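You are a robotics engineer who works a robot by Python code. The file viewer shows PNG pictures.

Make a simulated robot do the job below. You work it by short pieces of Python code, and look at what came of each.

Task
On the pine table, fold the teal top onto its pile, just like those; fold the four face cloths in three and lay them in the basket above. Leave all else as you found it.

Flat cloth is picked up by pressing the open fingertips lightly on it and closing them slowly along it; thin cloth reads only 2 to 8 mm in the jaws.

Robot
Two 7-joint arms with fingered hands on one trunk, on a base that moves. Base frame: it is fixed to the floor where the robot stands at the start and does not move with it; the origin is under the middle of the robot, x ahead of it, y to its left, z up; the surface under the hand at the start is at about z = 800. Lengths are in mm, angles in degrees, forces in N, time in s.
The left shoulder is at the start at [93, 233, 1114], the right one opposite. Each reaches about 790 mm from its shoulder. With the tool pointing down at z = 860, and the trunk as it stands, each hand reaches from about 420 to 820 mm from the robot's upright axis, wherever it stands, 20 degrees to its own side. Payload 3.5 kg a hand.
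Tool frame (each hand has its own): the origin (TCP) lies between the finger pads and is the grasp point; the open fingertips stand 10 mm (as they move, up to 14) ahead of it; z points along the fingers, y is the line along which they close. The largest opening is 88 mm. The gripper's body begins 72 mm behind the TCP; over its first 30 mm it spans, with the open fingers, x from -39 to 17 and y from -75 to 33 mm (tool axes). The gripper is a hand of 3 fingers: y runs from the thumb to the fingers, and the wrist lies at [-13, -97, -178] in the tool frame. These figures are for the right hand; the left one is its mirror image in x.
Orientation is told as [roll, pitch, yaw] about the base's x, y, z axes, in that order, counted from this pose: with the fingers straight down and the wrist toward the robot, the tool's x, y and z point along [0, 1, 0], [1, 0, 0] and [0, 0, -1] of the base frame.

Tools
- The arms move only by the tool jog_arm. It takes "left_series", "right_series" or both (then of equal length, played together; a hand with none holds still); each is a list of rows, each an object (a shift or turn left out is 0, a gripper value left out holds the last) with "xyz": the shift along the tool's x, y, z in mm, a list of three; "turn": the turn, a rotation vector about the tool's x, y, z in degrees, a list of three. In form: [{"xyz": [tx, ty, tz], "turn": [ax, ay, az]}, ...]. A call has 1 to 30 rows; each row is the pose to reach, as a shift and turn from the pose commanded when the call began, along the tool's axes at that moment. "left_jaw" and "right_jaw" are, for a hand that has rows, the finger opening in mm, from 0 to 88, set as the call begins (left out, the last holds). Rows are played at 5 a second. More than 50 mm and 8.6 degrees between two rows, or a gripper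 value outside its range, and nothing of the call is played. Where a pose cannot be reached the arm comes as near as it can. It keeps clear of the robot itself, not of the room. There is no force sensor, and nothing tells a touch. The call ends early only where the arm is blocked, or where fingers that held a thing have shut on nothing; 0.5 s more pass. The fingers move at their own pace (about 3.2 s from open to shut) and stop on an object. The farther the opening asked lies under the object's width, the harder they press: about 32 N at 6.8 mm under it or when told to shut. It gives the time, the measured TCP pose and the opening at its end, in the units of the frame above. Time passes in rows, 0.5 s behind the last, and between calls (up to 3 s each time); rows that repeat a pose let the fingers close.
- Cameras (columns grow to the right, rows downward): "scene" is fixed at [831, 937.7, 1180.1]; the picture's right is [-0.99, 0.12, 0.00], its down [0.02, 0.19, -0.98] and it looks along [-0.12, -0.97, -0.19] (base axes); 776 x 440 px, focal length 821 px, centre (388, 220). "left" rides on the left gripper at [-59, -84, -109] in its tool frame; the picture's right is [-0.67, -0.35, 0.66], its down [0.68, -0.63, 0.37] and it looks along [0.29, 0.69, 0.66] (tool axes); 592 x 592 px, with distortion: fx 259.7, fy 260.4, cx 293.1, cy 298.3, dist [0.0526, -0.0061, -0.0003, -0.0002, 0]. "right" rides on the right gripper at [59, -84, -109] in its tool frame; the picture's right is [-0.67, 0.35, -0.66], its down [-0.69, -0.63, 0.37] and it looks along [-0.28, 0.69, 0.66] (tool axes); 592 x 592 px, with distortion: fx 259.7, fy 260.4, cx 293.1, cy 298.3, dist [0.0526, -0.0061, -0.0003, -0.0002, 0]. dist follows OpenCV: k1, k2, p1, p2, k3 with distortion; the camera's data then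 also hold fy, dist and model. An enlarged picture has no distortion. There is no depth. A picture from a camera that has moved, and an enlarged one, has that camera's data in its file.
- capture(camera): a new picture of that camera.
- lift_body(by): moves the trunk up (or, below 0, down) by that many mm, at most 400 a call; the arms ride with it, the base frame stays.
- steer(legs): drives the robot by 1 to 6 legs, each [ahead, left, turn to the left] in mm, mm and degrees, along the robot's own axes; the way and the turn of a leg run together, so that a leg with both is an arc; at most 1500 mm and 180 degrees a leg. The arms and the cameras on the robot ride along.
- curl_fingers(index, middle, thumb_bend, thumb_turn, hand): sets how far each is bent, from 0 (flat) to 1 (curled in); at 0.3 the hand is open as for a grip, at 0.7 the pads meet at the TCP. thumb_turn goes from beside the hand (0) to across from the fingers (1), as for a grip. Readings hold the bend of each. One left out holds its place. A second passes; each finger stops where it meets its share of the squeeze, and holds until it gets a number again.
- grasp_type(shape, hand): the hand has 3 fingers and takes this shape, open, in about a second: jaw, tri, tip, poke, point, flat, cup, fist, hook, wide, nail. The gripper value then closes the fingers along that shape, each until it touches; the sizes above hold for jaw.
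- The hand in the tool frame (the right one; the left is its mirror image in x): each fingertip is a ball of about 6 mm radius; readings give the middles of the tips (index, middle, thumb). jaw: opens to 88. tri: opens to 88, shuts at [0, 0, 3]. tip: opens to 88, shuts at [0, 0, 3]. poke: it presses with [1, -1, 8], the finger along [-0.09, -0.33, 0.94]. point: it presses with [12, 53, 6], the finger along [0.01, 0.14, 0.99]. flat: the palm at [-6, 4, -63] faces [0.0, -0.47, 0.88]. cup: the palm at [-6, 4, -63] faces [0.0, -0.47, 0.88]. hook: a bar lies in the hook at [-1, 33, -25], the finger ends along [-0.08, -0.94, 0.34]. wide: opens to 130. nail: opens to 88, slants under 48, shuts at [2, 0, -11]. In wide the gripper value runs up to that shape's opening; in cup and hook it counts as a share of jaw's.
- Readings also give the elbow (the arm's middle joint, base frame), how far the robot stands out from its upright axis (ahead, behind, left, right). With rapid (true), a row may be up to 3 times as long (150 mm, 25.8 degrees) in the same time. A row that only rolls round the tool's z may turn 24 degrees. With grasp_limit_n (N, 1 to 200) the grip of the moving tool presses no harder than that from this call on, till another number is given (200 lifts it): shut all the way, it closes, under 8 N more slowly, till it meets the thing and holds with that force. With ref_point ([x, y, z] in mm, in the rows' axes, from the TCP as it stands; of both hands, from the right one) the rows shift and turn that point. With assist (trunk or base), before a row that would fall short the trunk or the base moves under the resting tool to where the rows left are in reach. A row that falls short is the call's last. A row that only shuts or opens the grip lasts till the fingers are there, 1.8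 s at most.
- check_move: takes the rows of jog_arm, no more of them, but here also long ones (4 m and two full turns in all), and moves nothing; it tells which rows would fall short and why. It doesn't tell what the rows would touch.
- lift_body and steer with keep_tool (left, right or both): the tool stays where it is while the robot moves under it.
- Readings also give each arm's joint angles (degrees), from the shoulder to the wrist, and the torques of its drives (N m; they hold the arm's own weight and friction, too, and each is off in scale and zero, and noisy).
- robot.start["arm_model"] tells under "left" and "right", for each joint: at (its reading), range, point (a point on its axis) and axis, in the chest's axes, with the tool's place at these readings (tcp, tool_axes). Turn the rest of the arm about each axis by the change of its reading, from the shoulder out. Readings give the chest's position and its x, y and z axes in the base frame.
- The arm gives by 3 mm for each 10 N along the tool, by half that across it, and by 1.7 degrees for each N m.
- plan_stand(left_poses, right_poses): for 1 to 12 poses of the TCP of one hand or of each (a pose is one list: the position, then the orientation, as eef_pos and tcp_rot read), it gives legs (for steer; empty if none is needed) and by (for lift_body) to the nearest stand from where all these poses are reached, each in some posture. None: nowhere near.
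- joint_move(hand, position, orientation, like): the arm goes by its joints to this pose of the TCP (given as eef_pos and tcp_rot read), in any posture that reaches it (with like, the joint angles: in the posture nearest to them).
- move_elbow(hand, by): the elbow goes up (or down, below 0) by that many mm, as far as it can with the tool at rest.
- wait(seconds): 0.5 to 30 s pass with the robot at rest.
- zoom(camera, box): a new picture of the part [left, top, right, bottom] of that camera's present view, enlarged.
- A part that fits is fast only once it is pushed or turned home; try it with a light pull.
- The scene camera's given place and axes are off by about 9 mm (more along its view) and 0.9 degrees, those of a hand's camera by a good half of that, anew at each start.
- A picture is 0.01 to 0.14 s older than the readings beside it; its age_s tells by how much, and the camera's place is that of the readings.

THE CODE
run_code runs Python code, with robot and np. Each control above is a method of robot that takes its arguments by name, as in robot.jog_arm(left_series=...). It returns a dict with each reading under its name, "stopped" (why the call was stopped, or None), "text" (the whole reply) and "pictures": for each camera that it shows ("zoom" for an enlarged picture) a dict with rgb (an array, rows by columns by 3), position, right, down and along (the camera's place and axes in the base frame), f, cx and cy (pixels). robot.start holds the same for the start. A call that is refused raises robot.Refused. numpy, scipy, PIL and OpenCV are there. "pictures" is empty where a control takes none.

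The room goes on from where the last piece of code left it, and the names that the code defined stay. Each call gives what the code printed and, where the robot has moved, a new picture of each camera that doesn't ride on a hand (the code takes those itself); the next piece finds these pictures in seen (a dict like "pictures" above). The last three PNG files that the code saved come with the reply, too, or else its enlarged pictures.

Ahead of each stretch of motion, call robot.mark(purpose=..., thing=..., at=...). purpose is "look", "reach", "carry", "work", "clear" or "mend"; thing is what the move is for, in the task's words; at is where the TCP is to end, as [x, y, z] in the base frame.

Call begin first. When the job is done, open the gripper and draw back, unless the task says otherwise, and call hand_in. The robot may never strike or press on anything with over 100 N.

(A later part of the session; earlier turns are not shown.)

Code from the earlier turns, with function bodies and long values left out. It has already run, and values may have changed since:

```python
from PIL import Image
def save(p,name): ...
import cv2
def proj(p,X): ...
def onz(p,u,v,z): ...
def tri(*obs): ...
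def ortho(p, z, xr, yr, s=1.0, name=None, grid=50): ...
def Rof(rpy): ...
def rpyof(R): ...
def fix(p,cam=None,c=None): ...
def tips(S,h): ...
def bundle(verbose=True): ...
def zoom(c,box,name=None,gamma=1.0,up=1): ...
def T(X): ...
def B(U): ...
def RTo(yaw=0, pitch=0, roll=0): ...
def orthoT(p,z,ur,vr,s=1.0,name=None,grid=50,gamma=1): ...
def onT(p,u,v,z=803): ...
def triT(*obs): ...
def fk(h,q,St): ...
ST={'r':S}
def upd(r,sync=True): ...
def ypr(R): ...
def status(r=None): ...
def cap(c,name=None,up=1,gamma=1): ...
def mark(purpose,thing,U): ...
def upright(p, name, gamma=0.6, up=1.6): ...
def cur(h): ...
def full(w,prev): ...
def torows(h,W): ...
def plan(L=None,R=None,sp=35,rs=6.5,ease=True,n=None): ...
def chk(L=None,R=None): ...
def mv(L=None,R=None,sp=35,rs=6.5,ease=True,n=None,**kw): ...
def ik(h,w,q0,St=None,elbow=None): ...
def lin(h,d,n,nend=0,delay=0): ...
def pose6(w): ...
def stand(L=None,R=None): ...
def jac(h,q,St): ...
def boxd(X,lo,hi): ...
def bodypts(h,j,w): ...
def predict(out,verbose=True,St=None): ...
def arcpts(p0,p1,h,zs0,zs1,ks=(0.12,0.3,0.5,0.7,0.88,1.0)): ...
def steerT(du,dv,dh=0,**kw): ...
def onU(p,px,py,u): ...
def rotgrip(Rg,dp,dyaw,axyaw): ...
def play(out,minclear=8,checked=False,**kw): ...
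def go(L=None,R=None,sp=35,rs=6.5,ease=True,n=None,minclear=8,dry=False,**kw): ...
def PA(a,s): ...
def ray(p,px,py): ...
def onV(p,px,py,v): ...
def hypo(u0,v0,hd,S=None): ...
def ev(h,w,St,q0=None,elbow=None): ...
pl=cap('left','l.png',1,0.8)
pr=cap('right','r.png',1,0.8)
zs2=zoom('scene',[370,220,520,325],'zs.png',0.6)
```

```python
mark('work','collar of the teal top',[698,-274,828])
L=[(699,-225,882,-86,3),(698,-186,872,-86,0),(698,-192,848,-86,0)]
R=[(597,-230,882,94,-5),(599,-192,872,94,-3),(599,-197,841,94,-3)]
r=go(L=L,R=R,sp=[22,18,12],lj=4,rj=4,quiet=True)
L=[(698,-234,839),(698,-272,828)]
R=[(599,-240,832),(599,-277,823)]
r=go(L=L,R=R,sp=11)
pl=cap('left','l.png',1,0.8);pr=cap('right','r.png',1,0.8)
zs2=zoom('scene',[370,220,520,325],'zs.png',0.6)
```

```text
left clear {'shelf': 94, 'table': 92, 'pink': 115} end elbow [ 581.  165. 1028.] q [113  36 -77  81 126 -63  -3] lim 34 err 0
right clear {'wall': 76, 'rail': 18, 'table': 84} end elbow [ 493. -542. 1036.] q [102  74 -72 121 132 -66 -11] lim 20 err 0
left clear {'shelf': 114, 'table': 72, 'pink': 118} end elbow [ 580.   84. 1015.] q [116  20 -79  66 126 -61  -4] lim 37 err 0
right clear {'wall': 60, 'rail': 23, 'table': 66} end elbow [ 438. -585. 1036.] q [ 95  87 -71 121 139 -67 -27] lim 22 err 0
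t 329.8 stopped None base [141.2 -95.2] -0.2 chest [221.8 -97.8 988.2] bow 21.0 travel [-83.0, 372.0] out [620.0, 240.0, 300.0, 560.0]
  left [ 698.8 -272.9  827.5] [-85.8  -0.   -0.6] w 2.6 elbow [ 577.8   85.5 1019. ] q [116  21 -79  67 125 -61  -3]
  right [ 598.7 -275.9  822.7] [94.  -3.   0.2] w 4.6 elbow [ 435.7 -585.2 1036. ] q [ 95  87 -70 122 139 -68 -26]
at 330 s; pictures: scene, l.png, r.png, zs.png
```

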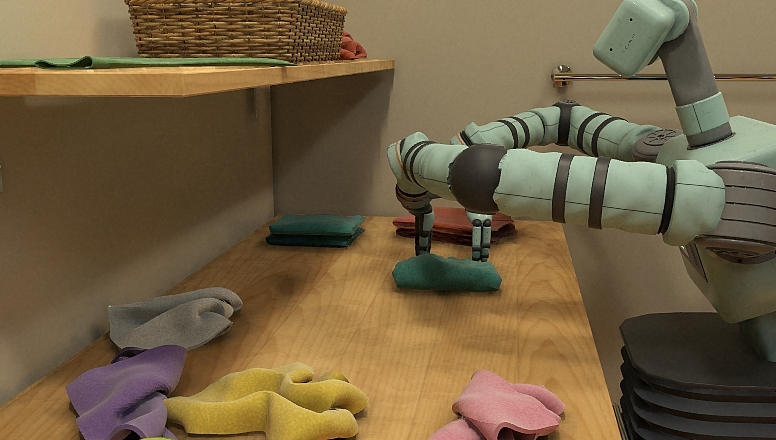

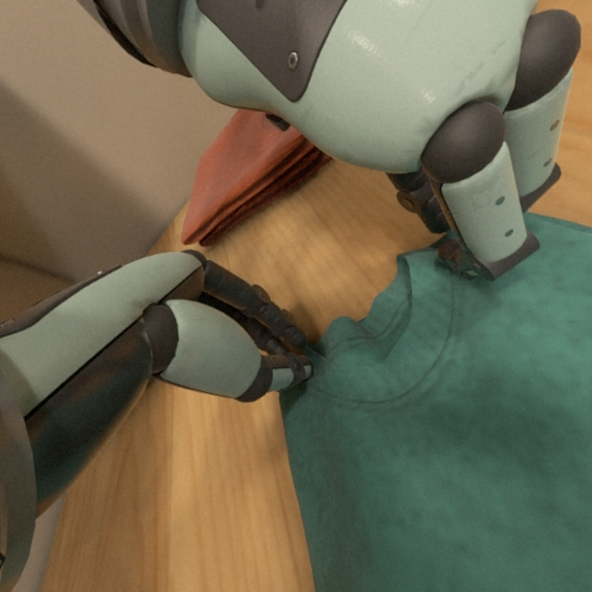

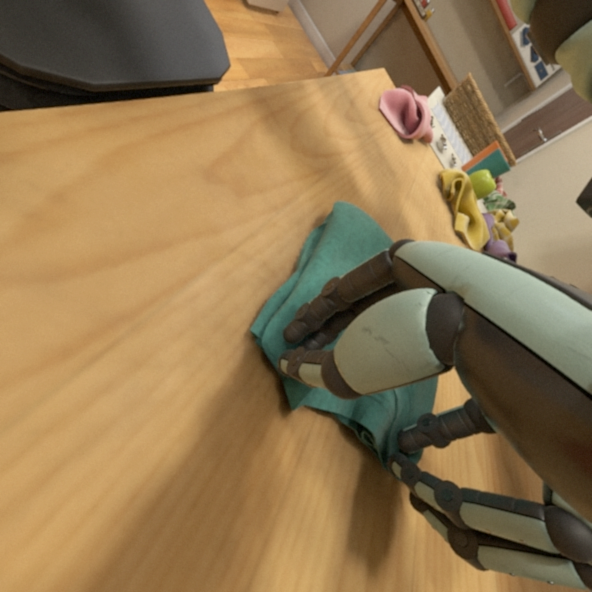

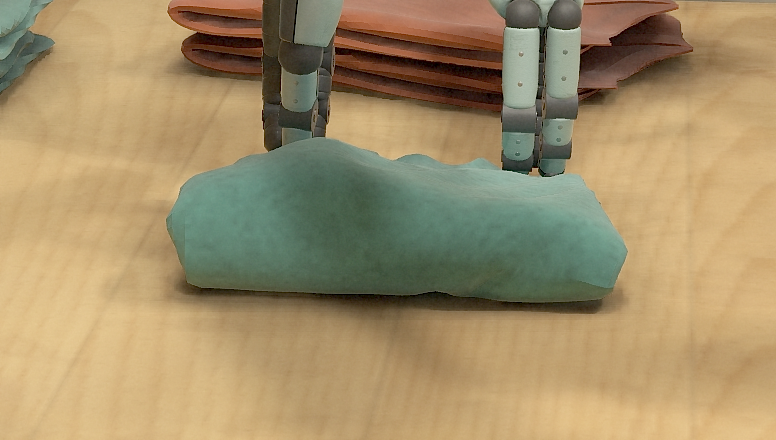

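```python
mark('reach','near edge of the folded teal top',[540,-197,813])
L=[(698,-272,856,-86,0),(705,-190,905,-82,0),(715,-90,925,-78,0),(720,-50,925,-76,0)]
R=[(598,-272,848,94,-3),(575,-232,868,97,-2),(543,-200,862,101,0),(538,-197,840,102,0)]
r=go(L=L[:1],R=R[:1],sp=14,quiet=True)
r=go(L=L[1:],R=R[1:],sp=[30,26,14],rj=88,lj=36)
pl=cap('left','l.png',1,0.8);pr=cap('right','r.png',1,0.8)
orthoT(pl,822,(500,800),(-330,-50),3,'ol.png',gamma=0.7)
print([T(t).round() for t in tips(ST['r'],'right')])
```

```text
left clear {'shelf': 108, 'table': 81} end elbow [ 578.   83. 1031.] q [118  21 -78  65 128 -64  -3] lim 35 err 0
right clear {'wall': 60, 'rail': 19, 'table': 73} end elbow [ 439. -583. 1043.] q [ 98  87 -69 121 142 -71 -24] lim 21 err 0
left clear {'shelf': 67, 'table': 112} end elbow [ 540.  276. 1069.] q [116  59 -74  92 136 -71   0] lim 28 err 0
right clear {'wall': 64, 'rail': 20, 'table': 84} end elbow [ 475. -559. 1033.] q [ 99  78 -69 132 134 -63 -16] lim 12 err 0
t 333.7 stopped None base [141.2 -95.2] -0.2 chest [222.1 -96.6 987.4] bow 21.1 travel [-83.0, 372.0] out [620.0, 240.0, 440.0, 530.0]
  left [719.6 -49.9 924.8] [-75.8   0.1  -0.4] w 33.3 elbow [ 535.5  279.2 1073. ] q [117  60 -75  93 136 -70   0]
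  right [ 538.2 -195.5  840.4] [101.6  -0.    0.3] w 82.4 elbow [ 473.  -558.5 1037. ] q [100  79 -70 132 134 -62 -15]
[array([ 523., -149.,  838.]), array([ 537., -144.,  837.]), array([ 549., -245.,  840.])]
at 334 s; pictures: scene, l.png, r.png, ol.png
```

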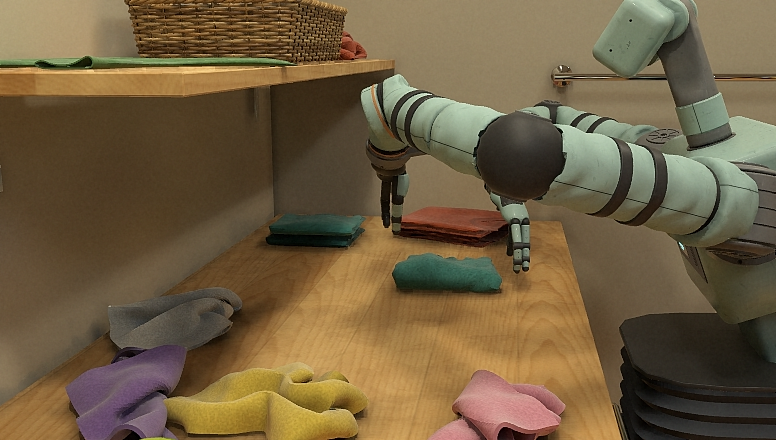

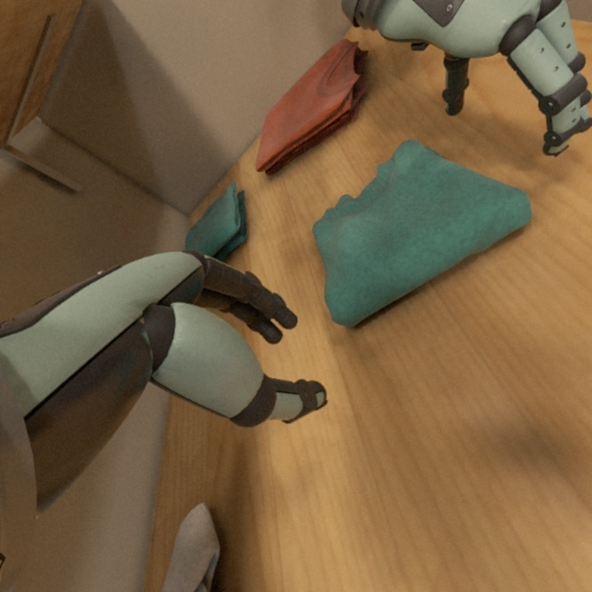

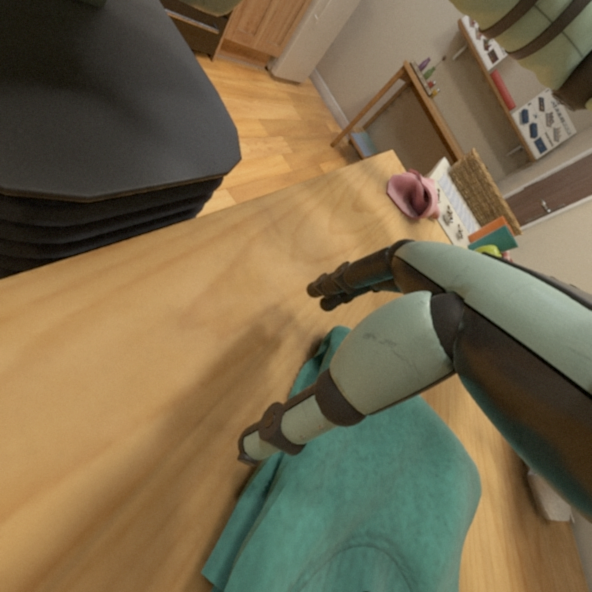

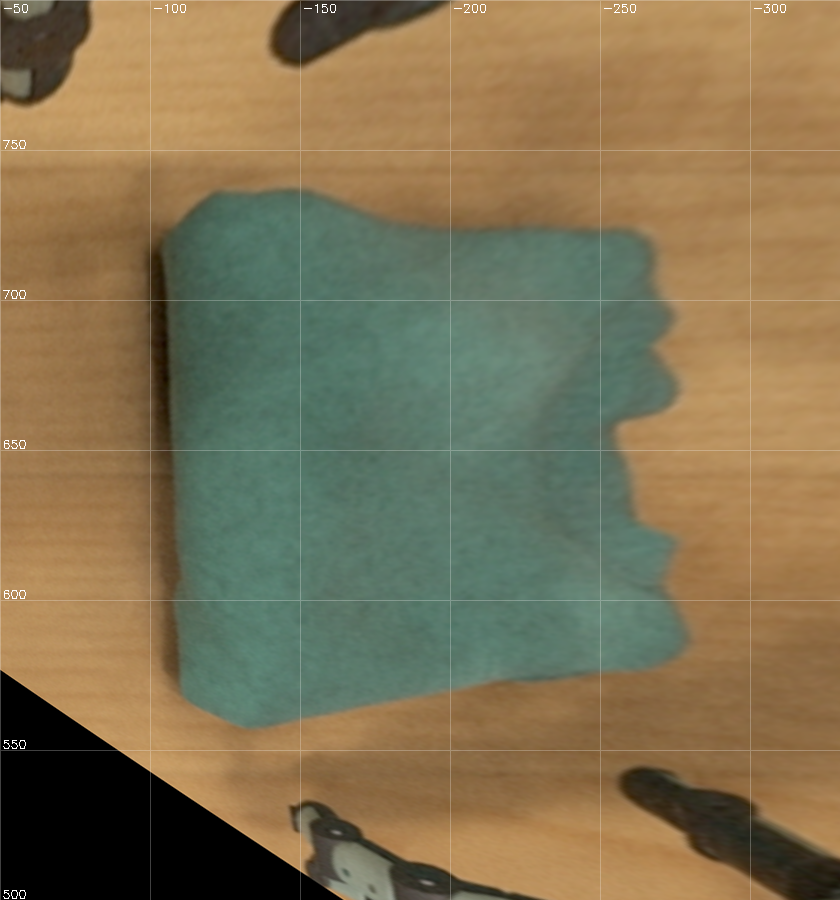

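```python
r=go(R=[(539,-192,822,102),(542,-191,811,102)],sp=[12,8],quiet=True)
mark('carry','folded teal top',[782,-191,811])
r=go(R=[(640,-191,811,102)],sp=12)
pl=cap('left','l.png',1,0.8)
orthoT(pl,822,(600,900),(-330,-50),3,'ol.png',gamma=0.7)
zs2=zoom('scene',[300,220,490,325],'zs.png',0.6)
```

```text
right clear {'wall': 88, 'rail': 47, 'table': 55} end elbow [ 483. -554. 1019.] q [ 97  76 -72 131 128 -60 -17] lim 12 err 0
right clear {'wall': 93, 'rail': 58, 'table': 55} end elbow [ 515. -522. 1008.] q [ 98  67 -73 108 139 -69 -29] lim 14 err 0
t 337.3 stopped None base [141.2 -95.2] -0.2 chest [221.9 -96.6 988.5] bow 21.0 travel [-83.0, 372.0] out [620.0, 240.0, 440.0, 490.0]
  left [719.7 -50.1 924.9] [-75.8   0.1  -0.4] w 33.3 elbow [ 535.8  278.2 1074. ] q [116  60 -75  93 136 -70   0]
  right [ 640.5 -189.6  811.5] [ 1.017e+02 -0.000e+00  1.000e-01] w 82.4 elbow [ 512. -523. 1007.] q [ 98  67 -71 108 138 -69 -28]
at 338 s; pictures: scene, l.png, ol.png, zs.png
```

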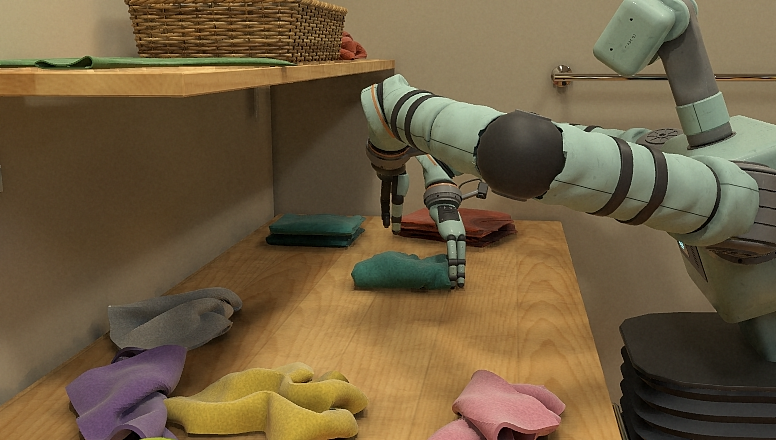

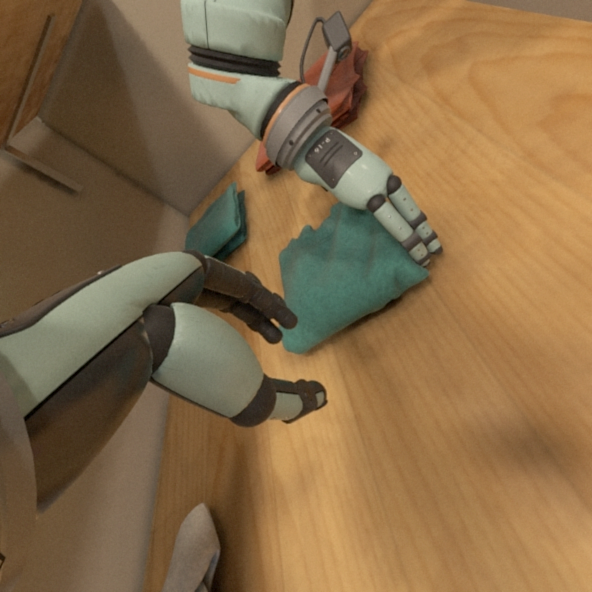

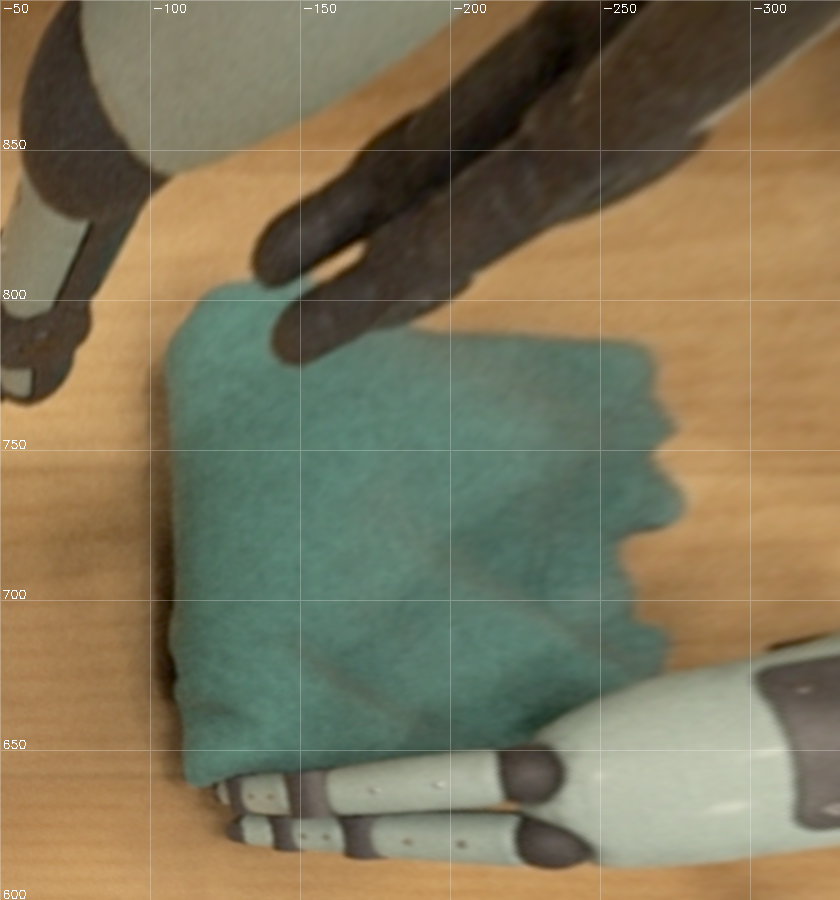

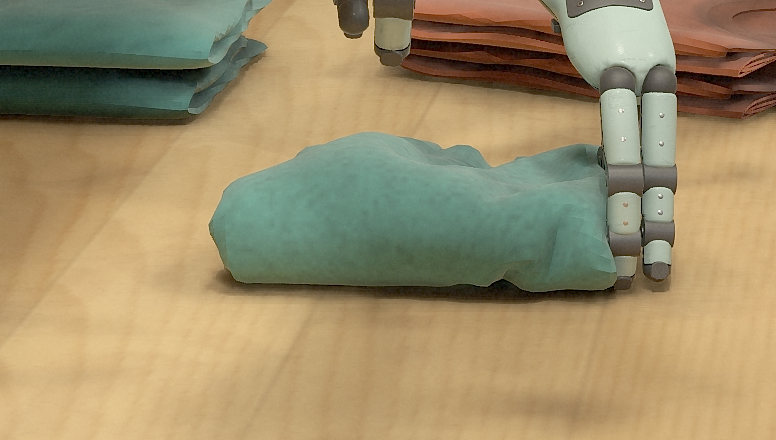

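```python
pr=cap('right','r0.png',1,0.8)
r=go(R=[(730,-191,811,103),(808,-191,811,103)],sp=14)
pl=cap('left',None);pr=cap('right','r.png',1,0.8)
orthoT(pr,822,(760,1060),(-330,-50),3,'or.png',gamma=0.7) if False else None
zs2=zoom('scene',[240,200,430,305],'zs.png',0.6)
```

```text
right clear {'rail': 101, 'shelf': 104, 'table': 55} end elbow [ 578. -394.  988.] q [104  40 -71  47 154 -97 -48] lim 9 err 0
t 345.7 stopped None base [141.2 -95.2] -0.2 chest [222.5 -96.2 988.1] bow 21.0 travel [-83.0, 372.0] out [760.0, 240.0, 440.0, 370.0]
  left [720.1 -49.7 924.5] [-75.8   0.1  -0.4] w 33.3 elbow [ 535.5  279.2 1073. ] q [117  60 -75  93 136 -70   0]
  right [ 808.5 -190.4  812. ] [102.7  -0.    0.3] w 82.4 elbow [ 574.5 -398.3  977. ] q [ 101   40  -62   48  148 -100  -43]
at 346 s; pictures: scene, r0.png, r.png, zs.png
```

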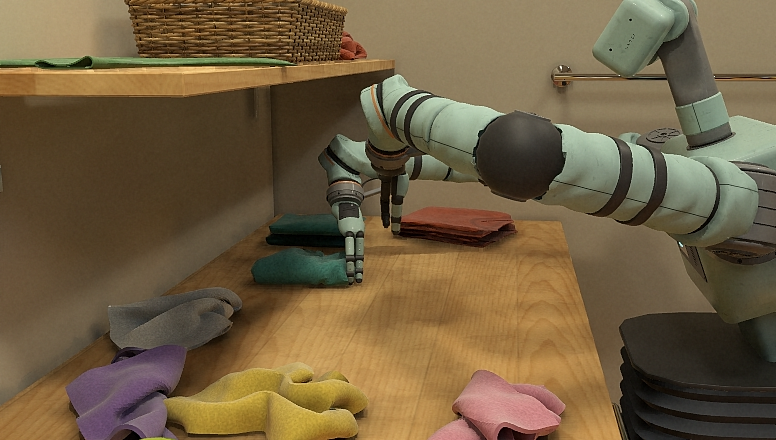

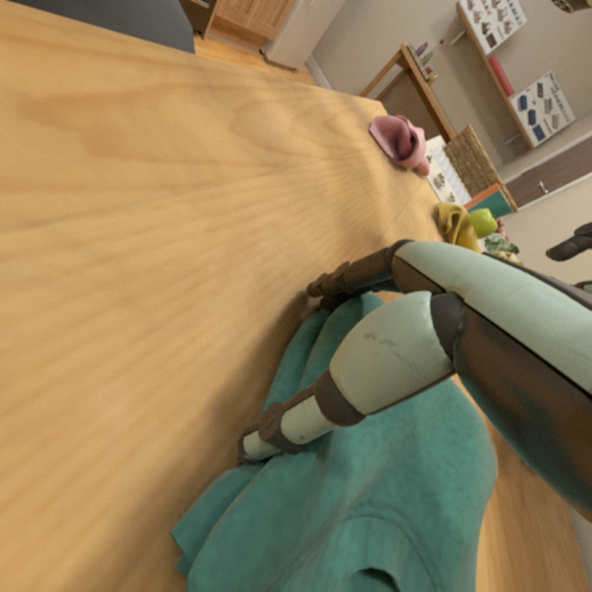

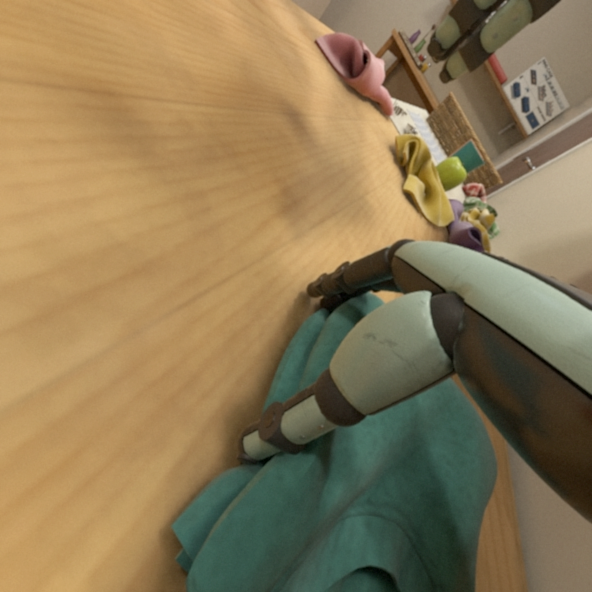

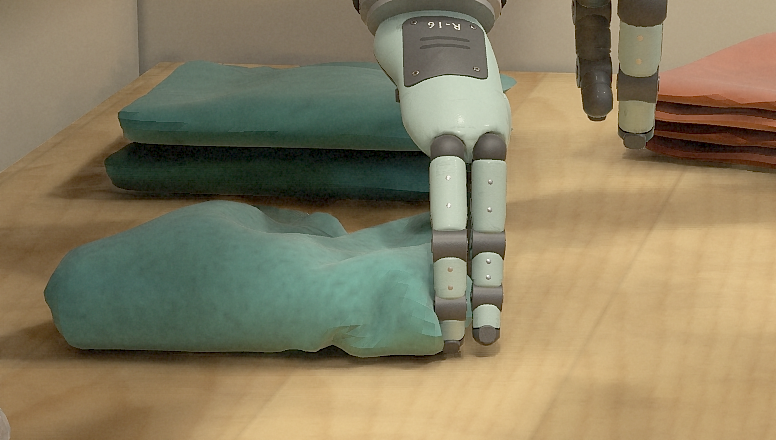

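```python
mark('reach','right corners of the folded teal top',[940,-252,812])
R=[(797,-191,830,102,0),(800,-225,880,85,0),(835,-275,895,40,0),(880,-275,890,5,0)]
L=[(720,-52,925,-75,0),(722,-60,925,-70,0),(735,-100,915,-50,5),(745,-150,900,-32,8)]
o=go(L=L,R=R,sp=[12,25,30,30],dry=True)
```

```text
left clear {'shelf': 67} end elbow [ 556.  193. 1114.] q [130  45 -94  98  88 -57  79] lim 28 err 0
right clear {'rail': 98, 'shelf': 33, 'table': 61} end elbow [ 547. -458. 1065.] q [116  57 -86  73 101 -70  61] lim 15 err 0
at 346 s; pictures: scene
```

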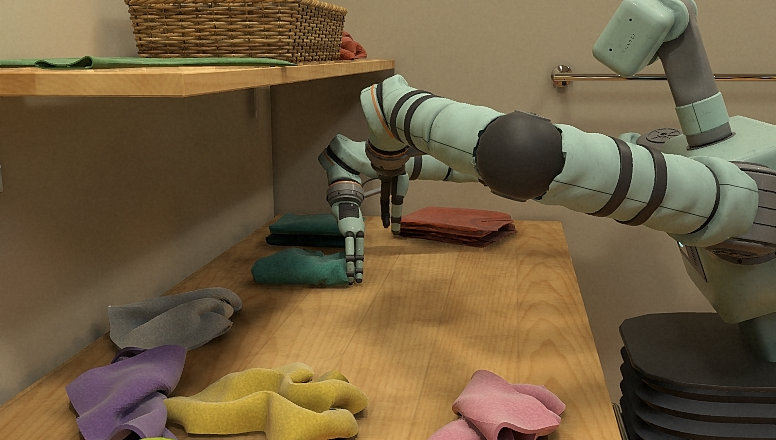

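```python
R=[(797,-191,830,102,0),(798,-225,870,85,0),(835,-275,880,40,0),(880,-275,878,5,0)]
L=[(720,-52,925,-75,0),(722,-60,922,-70,0),(735,-100,905,-50,5),(745,-150,885,-32,8)]
r=go(L=L,R=R,sp=[12,25,30,30],rj=44,lj=40)
pl=cap('left','l.png',1,0.8);pr=cap('right','r.png',1,0.8)
orthoT(pr,820,(760,1060),(-420,-80),3,'or.png',gamma=0.7)
orthoT(pl,820,(760,1060),(-420,-80),3,'ol.png',gamma=0.7)
```

```text
left clear {'shelf': 67} end elbow [ 560.  193. 1104.] q [128  45 -94  99  85 -57  80] lim 28 err 0
right clear {'rail': 100, 'shelf': 44, 'table': 61} end elbow [ 548. -459. 1058.] q [115  57 -86  73  99 -69  61] lim 15 err 0
t 350.8 stopped None base [141.2 -95.2] -0.2 chest [222.2 -96.9 988.5] bow 21.0 travel [-83.0, 372.0] out [800.0, 240.0, 350.0, 440.0]
  left [ 745.5 -149.8  885.3] [-31.8   8.2  -0.6] w 38.9 elbow [ 554.4  194.1 1111. ] q [129  45 -94 100  84 -57  81]
  right [ 879.8 -274.6  878.8] [4.9 0.3 0.2] w 43.2 elbow [ 544.8 -464.4 1048. ] q [112  57 -79  74  96 -73  63]
at 351 s; pictures: scene, r.png, or.png, ol.png
```

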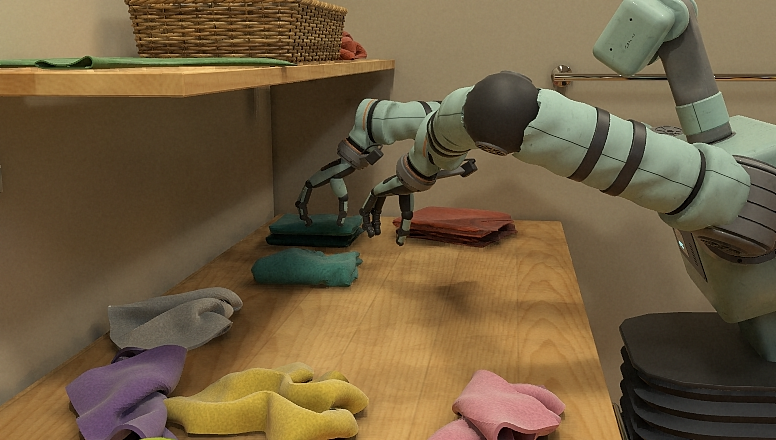

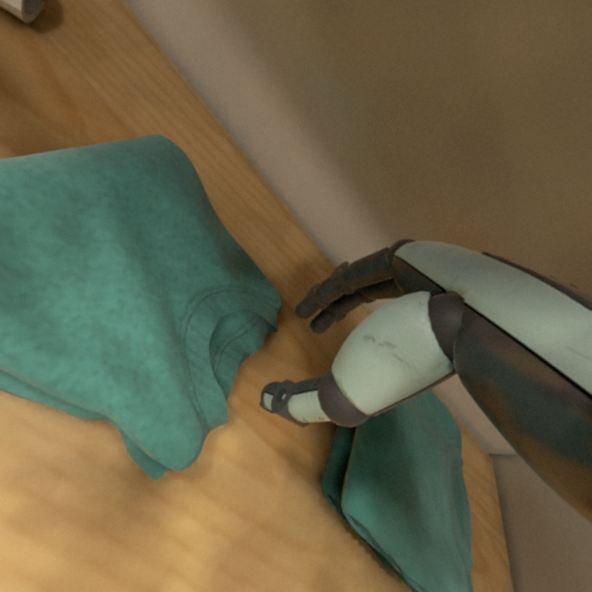

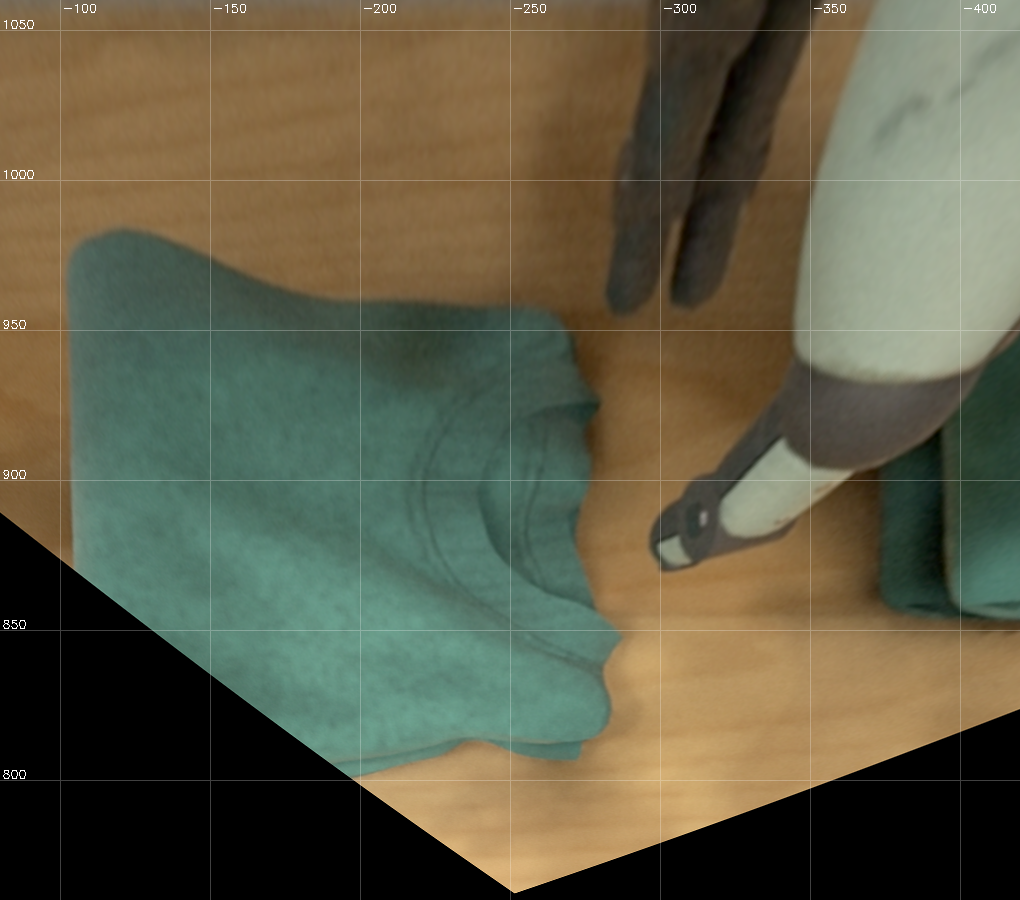

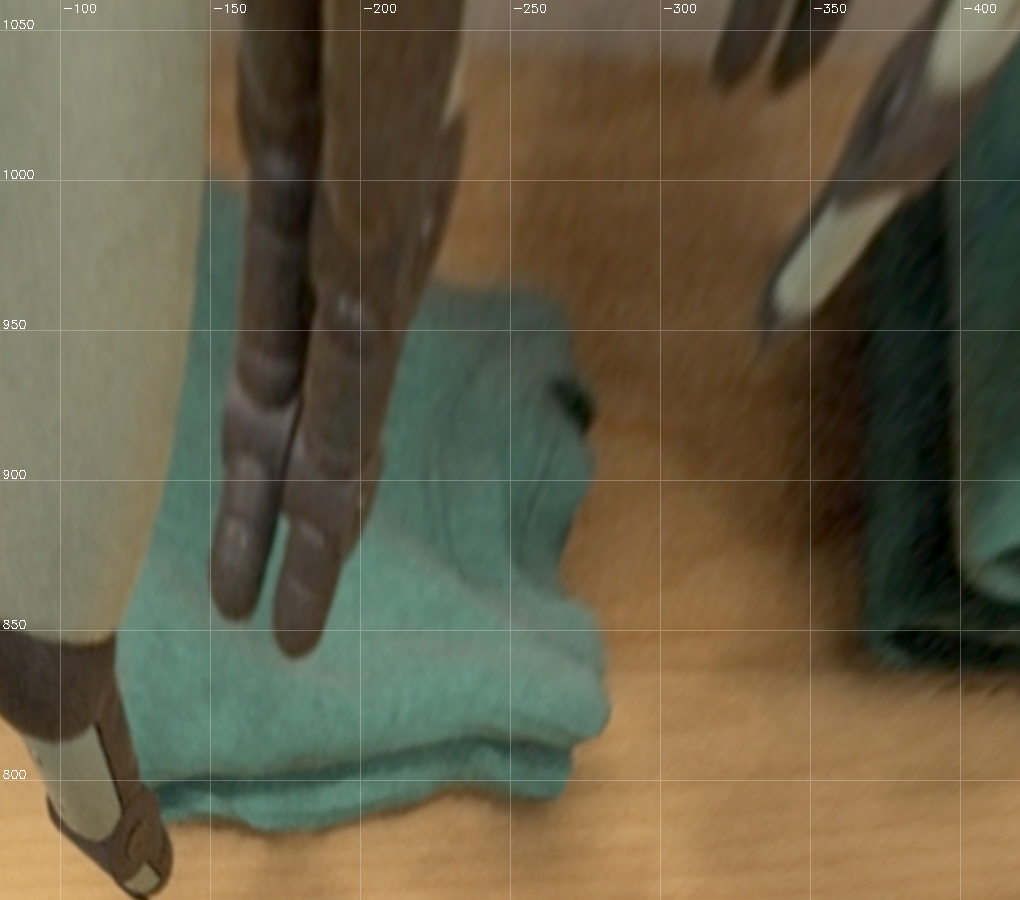

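```python
R=[(925,-256,866,2,1),(948,-250,842,0,2)]
L=[(795,-222,868,-25,8),(817,-250,842,-22,8)]
o=go(L=L+[(817,-250,810,-22,8)],R=R+[(948,-250,810.5,0,2)],sp=22,dry=True)
r=go(L=L,R=R,sp=22,rj=25,lj=25)
pl=cap('left','l.png',1,0.7);pr=cap('right','r.png',1,0.7)
print([T(t).round() for t in tips(ST['r'],'left')],[T(t).round() for t in tips(ST['r'],'right')])
zs2=zoom('scene',[240,180,430,305],'zs.png',0.6)
```

```text
left clear {'table': 59} end elbow [ 571.   52. 1036.] q [122  15 -97  59  84 -55  80] lim 38 err 0
right clear {'shelf': 41, 'back': 89, 'table': 56} end elbow [ 582. -377.  999.] q [108  38 -80  44  91 -62  54] lim 41 err 0
left clear {'table': 91} end elbow [ 569.   54. 1052.] q [125  16 -95  59  88 -57  77] lim 39 err 0
right clear {'shelf': 41, 'back': 89, 'table': 88} end elbow [ 581. -377. 1014.] q [110  39 -79  44  93 -66  54] lim 41 err 0
t 352.8 stopped None base [141.2 -95.2] -0.2 chest [222.2 -97.1 988.5] bow 21.0 travel [-83.0, 372.0] out [860.0, 240.0, 300.0, 350.0]
  left [ 817.4 -250.7  842.2] [-22.1   8.1  -0.8] w 25.8 elbow [ 566.7   57.6 1054. ] q [125  17 -94  61  87 -58  78]
  right [ 948.  -250.6  843.2] [-0.3  2.1  0.1] w 23.2 elbow [ 577.4 -382.  1017.1] q [110  40 -79  46  92 -67  56]
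[array([ 833., -262.,  842.]), array([ 837., -251.,  842.]), array([ 800., -244.,  837.])] [array([ 966., -245.,  840.]), array([ 966., -260.,  840.]), array([ 928., -250.,  840.])]
at 353 s; pictures: scene, l.png, r.png, zs.png
```

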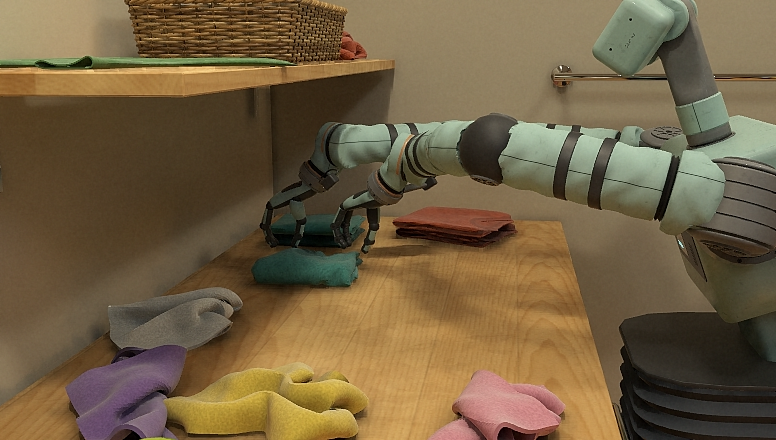

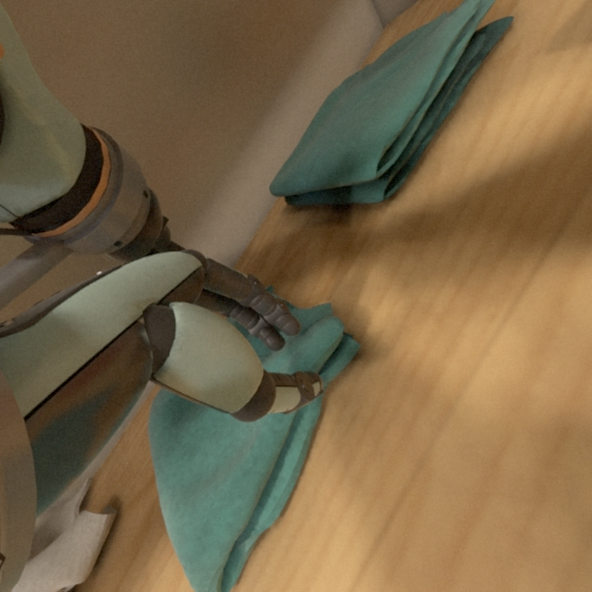

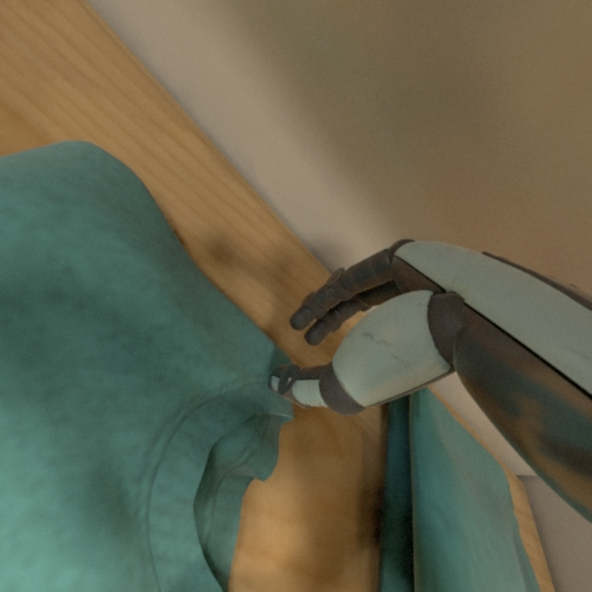

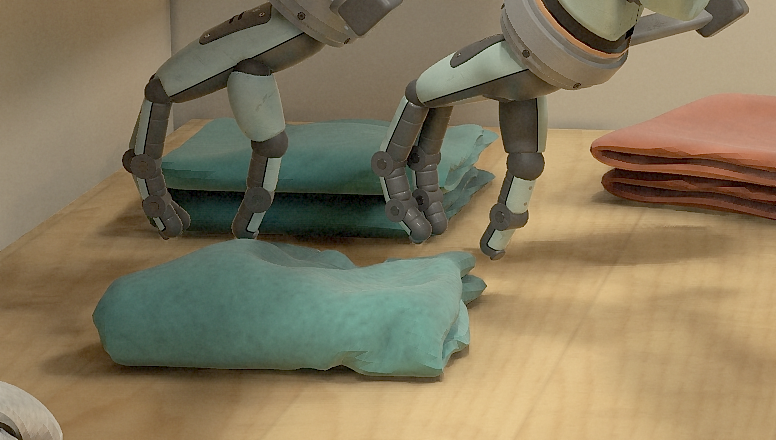

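```python
print(onV(zs2,486,287,-268),onV(zs2,474,262,-275))
r=go(L=[(814,-250,820,-22,8),(814,-250,810,-22,8)],R=[(947,-249,820,0,2),(947,-249,810,0,2)],sp=[14,8])
pl=cap('left','l.png',1,0.7);pr=cap('right','r.png',1,0.7)
zs2=zoom('scene',[240,200,390,300],'zs.png',0.6)
```

```text
[ 806.8 -268.   806.6] [ 814.3 -275.   817.7]
left clear {'table': 59} end elbow [ 572.   54. 1034.] q [122  16 -96  60  83 -56  81] lim 38 err 0
right clear {'shelf': 86, 'back': 89, 'table': 56} end elbow [ 581. -378.  998.] q [107  38 -80  45  90 -63  55] lim 42 err 0
t 354.1 stopped None base [141.2 -95.2] -0.2 chest [218.8 -96.4 989.1] bow 20.8 travel [-83.0, 372.0] out [860.0, 240.0, 300.0, 350.0]
  left [ 813.9 -250.5  814. ] [-22.1   8.5  -0.9] w 25.5 elbow [ 568.5   55.  1042. ] q [123  16 -97  61  84 -55  81]
  right [ 946.  -248.6  817.4] [-0.3  2.1  0.2] w 25.2 elbow [ 578.8 -379.5 1002. ] q [108  38 -79  45  90 -64  56]
at 355 s; pictures: scene, l.png, r.png, zs.png
```

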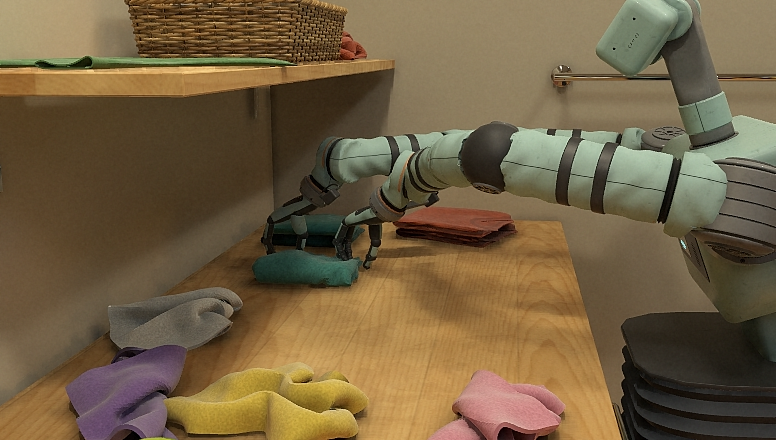

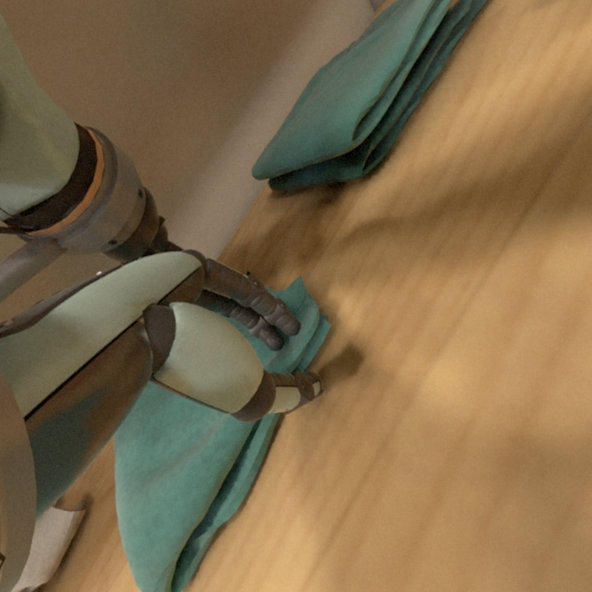

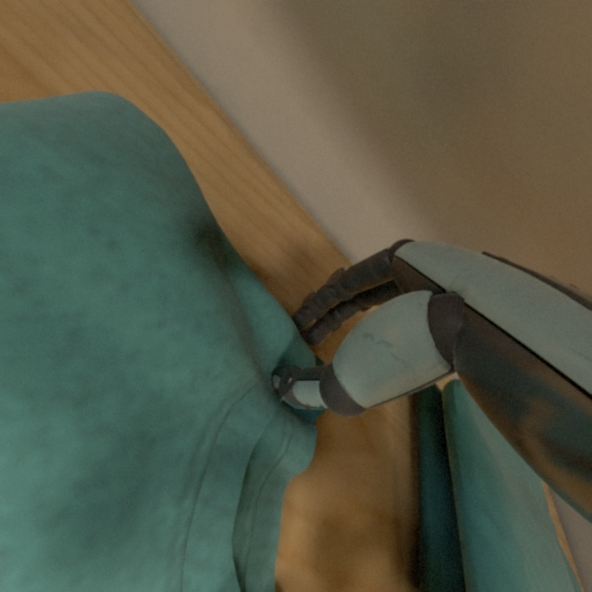

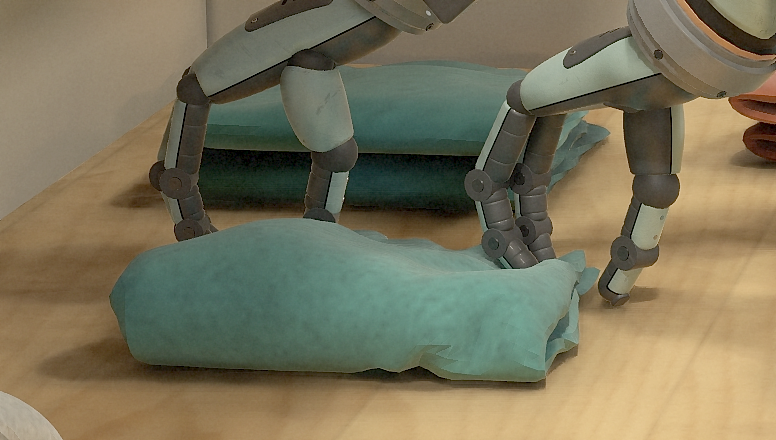

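```python
mark('carry','folded teal top',[985,-518,876])
r=go(R=[(946,-249,810,0,-1.5)],sp=8,rs=2,quiet=True)
r=play({'left':lin('left',[11,-4.5,0],5,5),'right':lin('right',[-11,0,0],5,5)},lj=0,rj=0,lim=20)
r=go(L=[(824,-256,838,-22,8)],R=[(936,-251,840,0,3)],sp=9)
pl=cap('left','l.png',1,0.7);pr=cap('right','r.png',1,0.7)
zs2=zoom('scene',[240,200,390,300],'zs.png',0.6)
```

```text
right clear {'shelf': 102, 'back': 87, 'table': 54} end elbow [ 581. -353.  995.] q [108  33 -77  34  95 -66  47] lim 32 err 0
t 358.3 stopped None base [141.2 -95.2] -0.2 chest [219.2 -96.3 988.7] bow 20.8 travel [-83.0, 372.0] out [830.0, 240.0, 310.0, 350.0]
  left [ 824.8 -254.6  815.3] [-22.1   8.4  -1. ] w 0.0 elbow [ 567.    45.2 1034. ] q [122  14 -96  56  86 -54  76]
  right [ 934.8 -248.1  816.8] [-0.3 -1.4  0.4] w 0.0 elbow [ 578.1 -380.8 1003. ] q [108  39 -78  46  93 -69  56]
left clear {'table': 65} end elbow [ 564.   42. 1042.] q [123  13 -94  53  89 -57  73] lim 35 err 0
right clear {'shelf': 80, 'back': 99, 'table': 61} end elbow [ 574. -395. 1013.] q [109  42 -78  51  90 -66  59] lim 43 err 0
t 360.4 stopped None base [141.2 -95.2] -0.2 chest [223.1 -97.3 987.4] bow 21.1 travel [-83.0, 372.0] out [830.0, 240.0, 300.0, 380.0]
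  left [ 824.5 -256.2  837.9] [-22.1   8.1  -0.9] w 0.0 elbow [ 566.2   48.1 1047. ] q [124  15 -94  57  88 -57  76]
  right [ 936.1 -250.9  840.9] [-0.3  2.8  0.3] w 0.0 elbow [ 572.4 -402.  1021. ] q [110  44 -81  55  90 -67  61]
at 360 s; pictures: scene, l.png, r.png, zs.png
```

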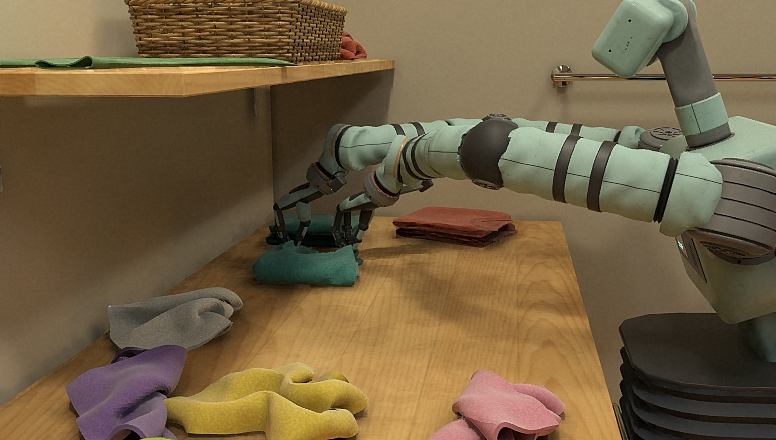

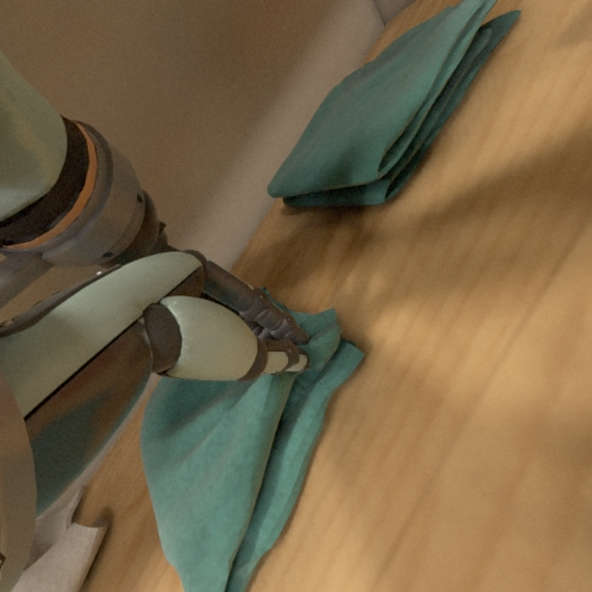

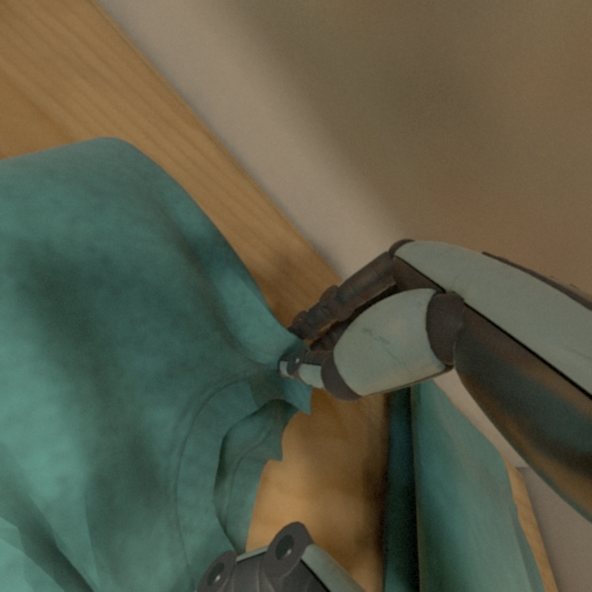

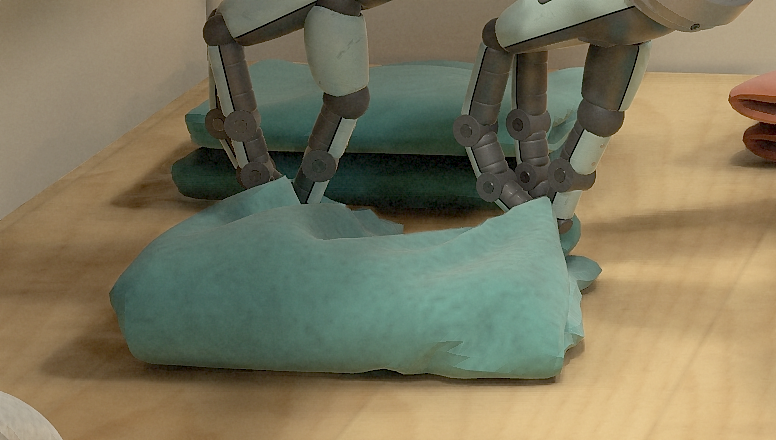

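```python
zl=zoom('left',[220,260,400,440],'zl.png',0.55,up=1.4)
zr=zoom('right',[190,280,390,480],'zr.png',0.5,up=1.4)
print([T(t).round() for t in tips(ST['r'],'left')],[T(t).round() for t in tips(ST['r'],'right')])
```

```text
[array([ 829., -264.,  836.]), array([ 836., -251.,  838.]), array([ 823., -255.,  834.])] [array([ 940., -245.,  837.]), array([ 940., -263.,  837.]), array([ 926., -251.,  838.])]
at 360 s; pictures: zl.png, zr.png
```

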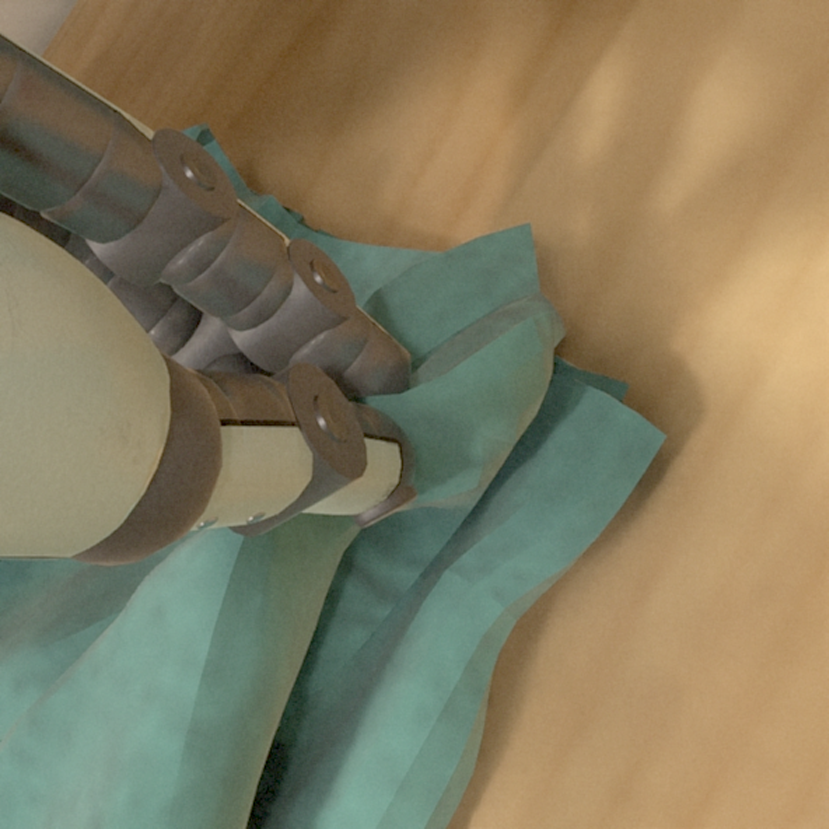

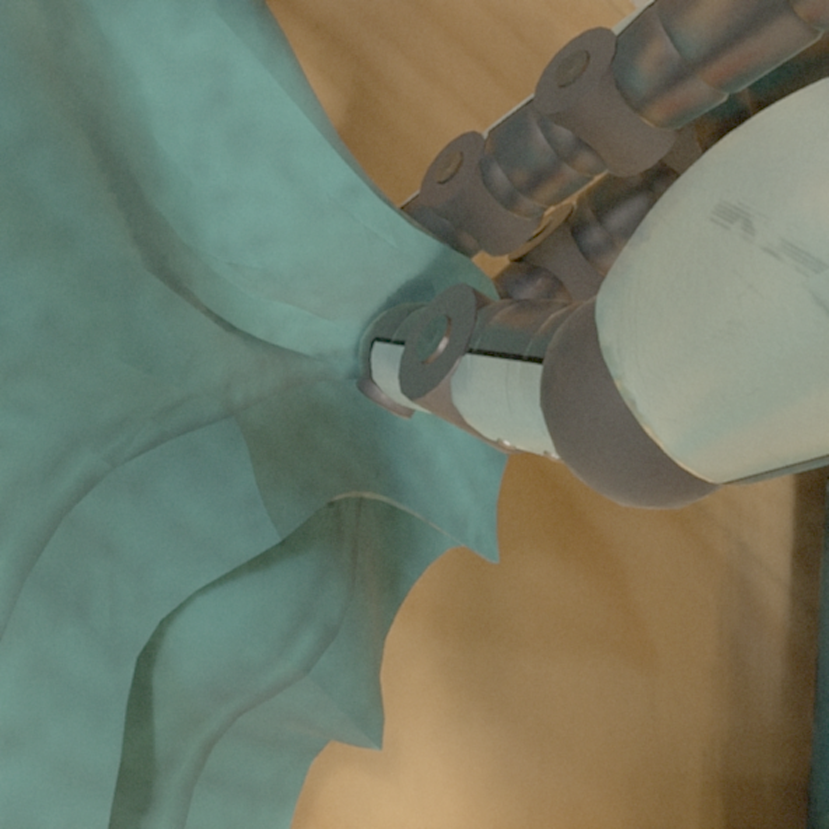

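```python
def draw(p,pts,name,gamma=0.55,up=1.4):
    im=(255*(p['rgb']/255.)**gamma).astype(np.uint8);im=cv2.resize(im,None,fx=up,fy=up,interpolation=cv2.INTER_CUBIC)
    for i,U in enumerate(pts):
        x,y=proj(fix(p),B(U))*up
        cv2.circle(im,(int(x),int(y)),4,(255,0,0),1);cv2.putText(im,str(i),(int(x)+5,int(y)),0,0.5,(255,0,0),1)
    Image.fromarray(im).save(name)
pts_=[(955,-272,803),(955,-240,803),(955,-200,803),(925,-272,803),(900,-272,803),(860,-272,803),(808,-275,803)]
zr=zoom('right',[150,200,400,560],None)
draw(zr,pts_,'zr.png',0.5)
draw(zl,pts_,'zl.png')
zs3=zoom('scene',[270,225,340,270],None);draw(zs3,pts_,'zs.png',0.5,1.2)
```

```text
at 360 s; pictures: zr.png, zl.png, zs.png
```

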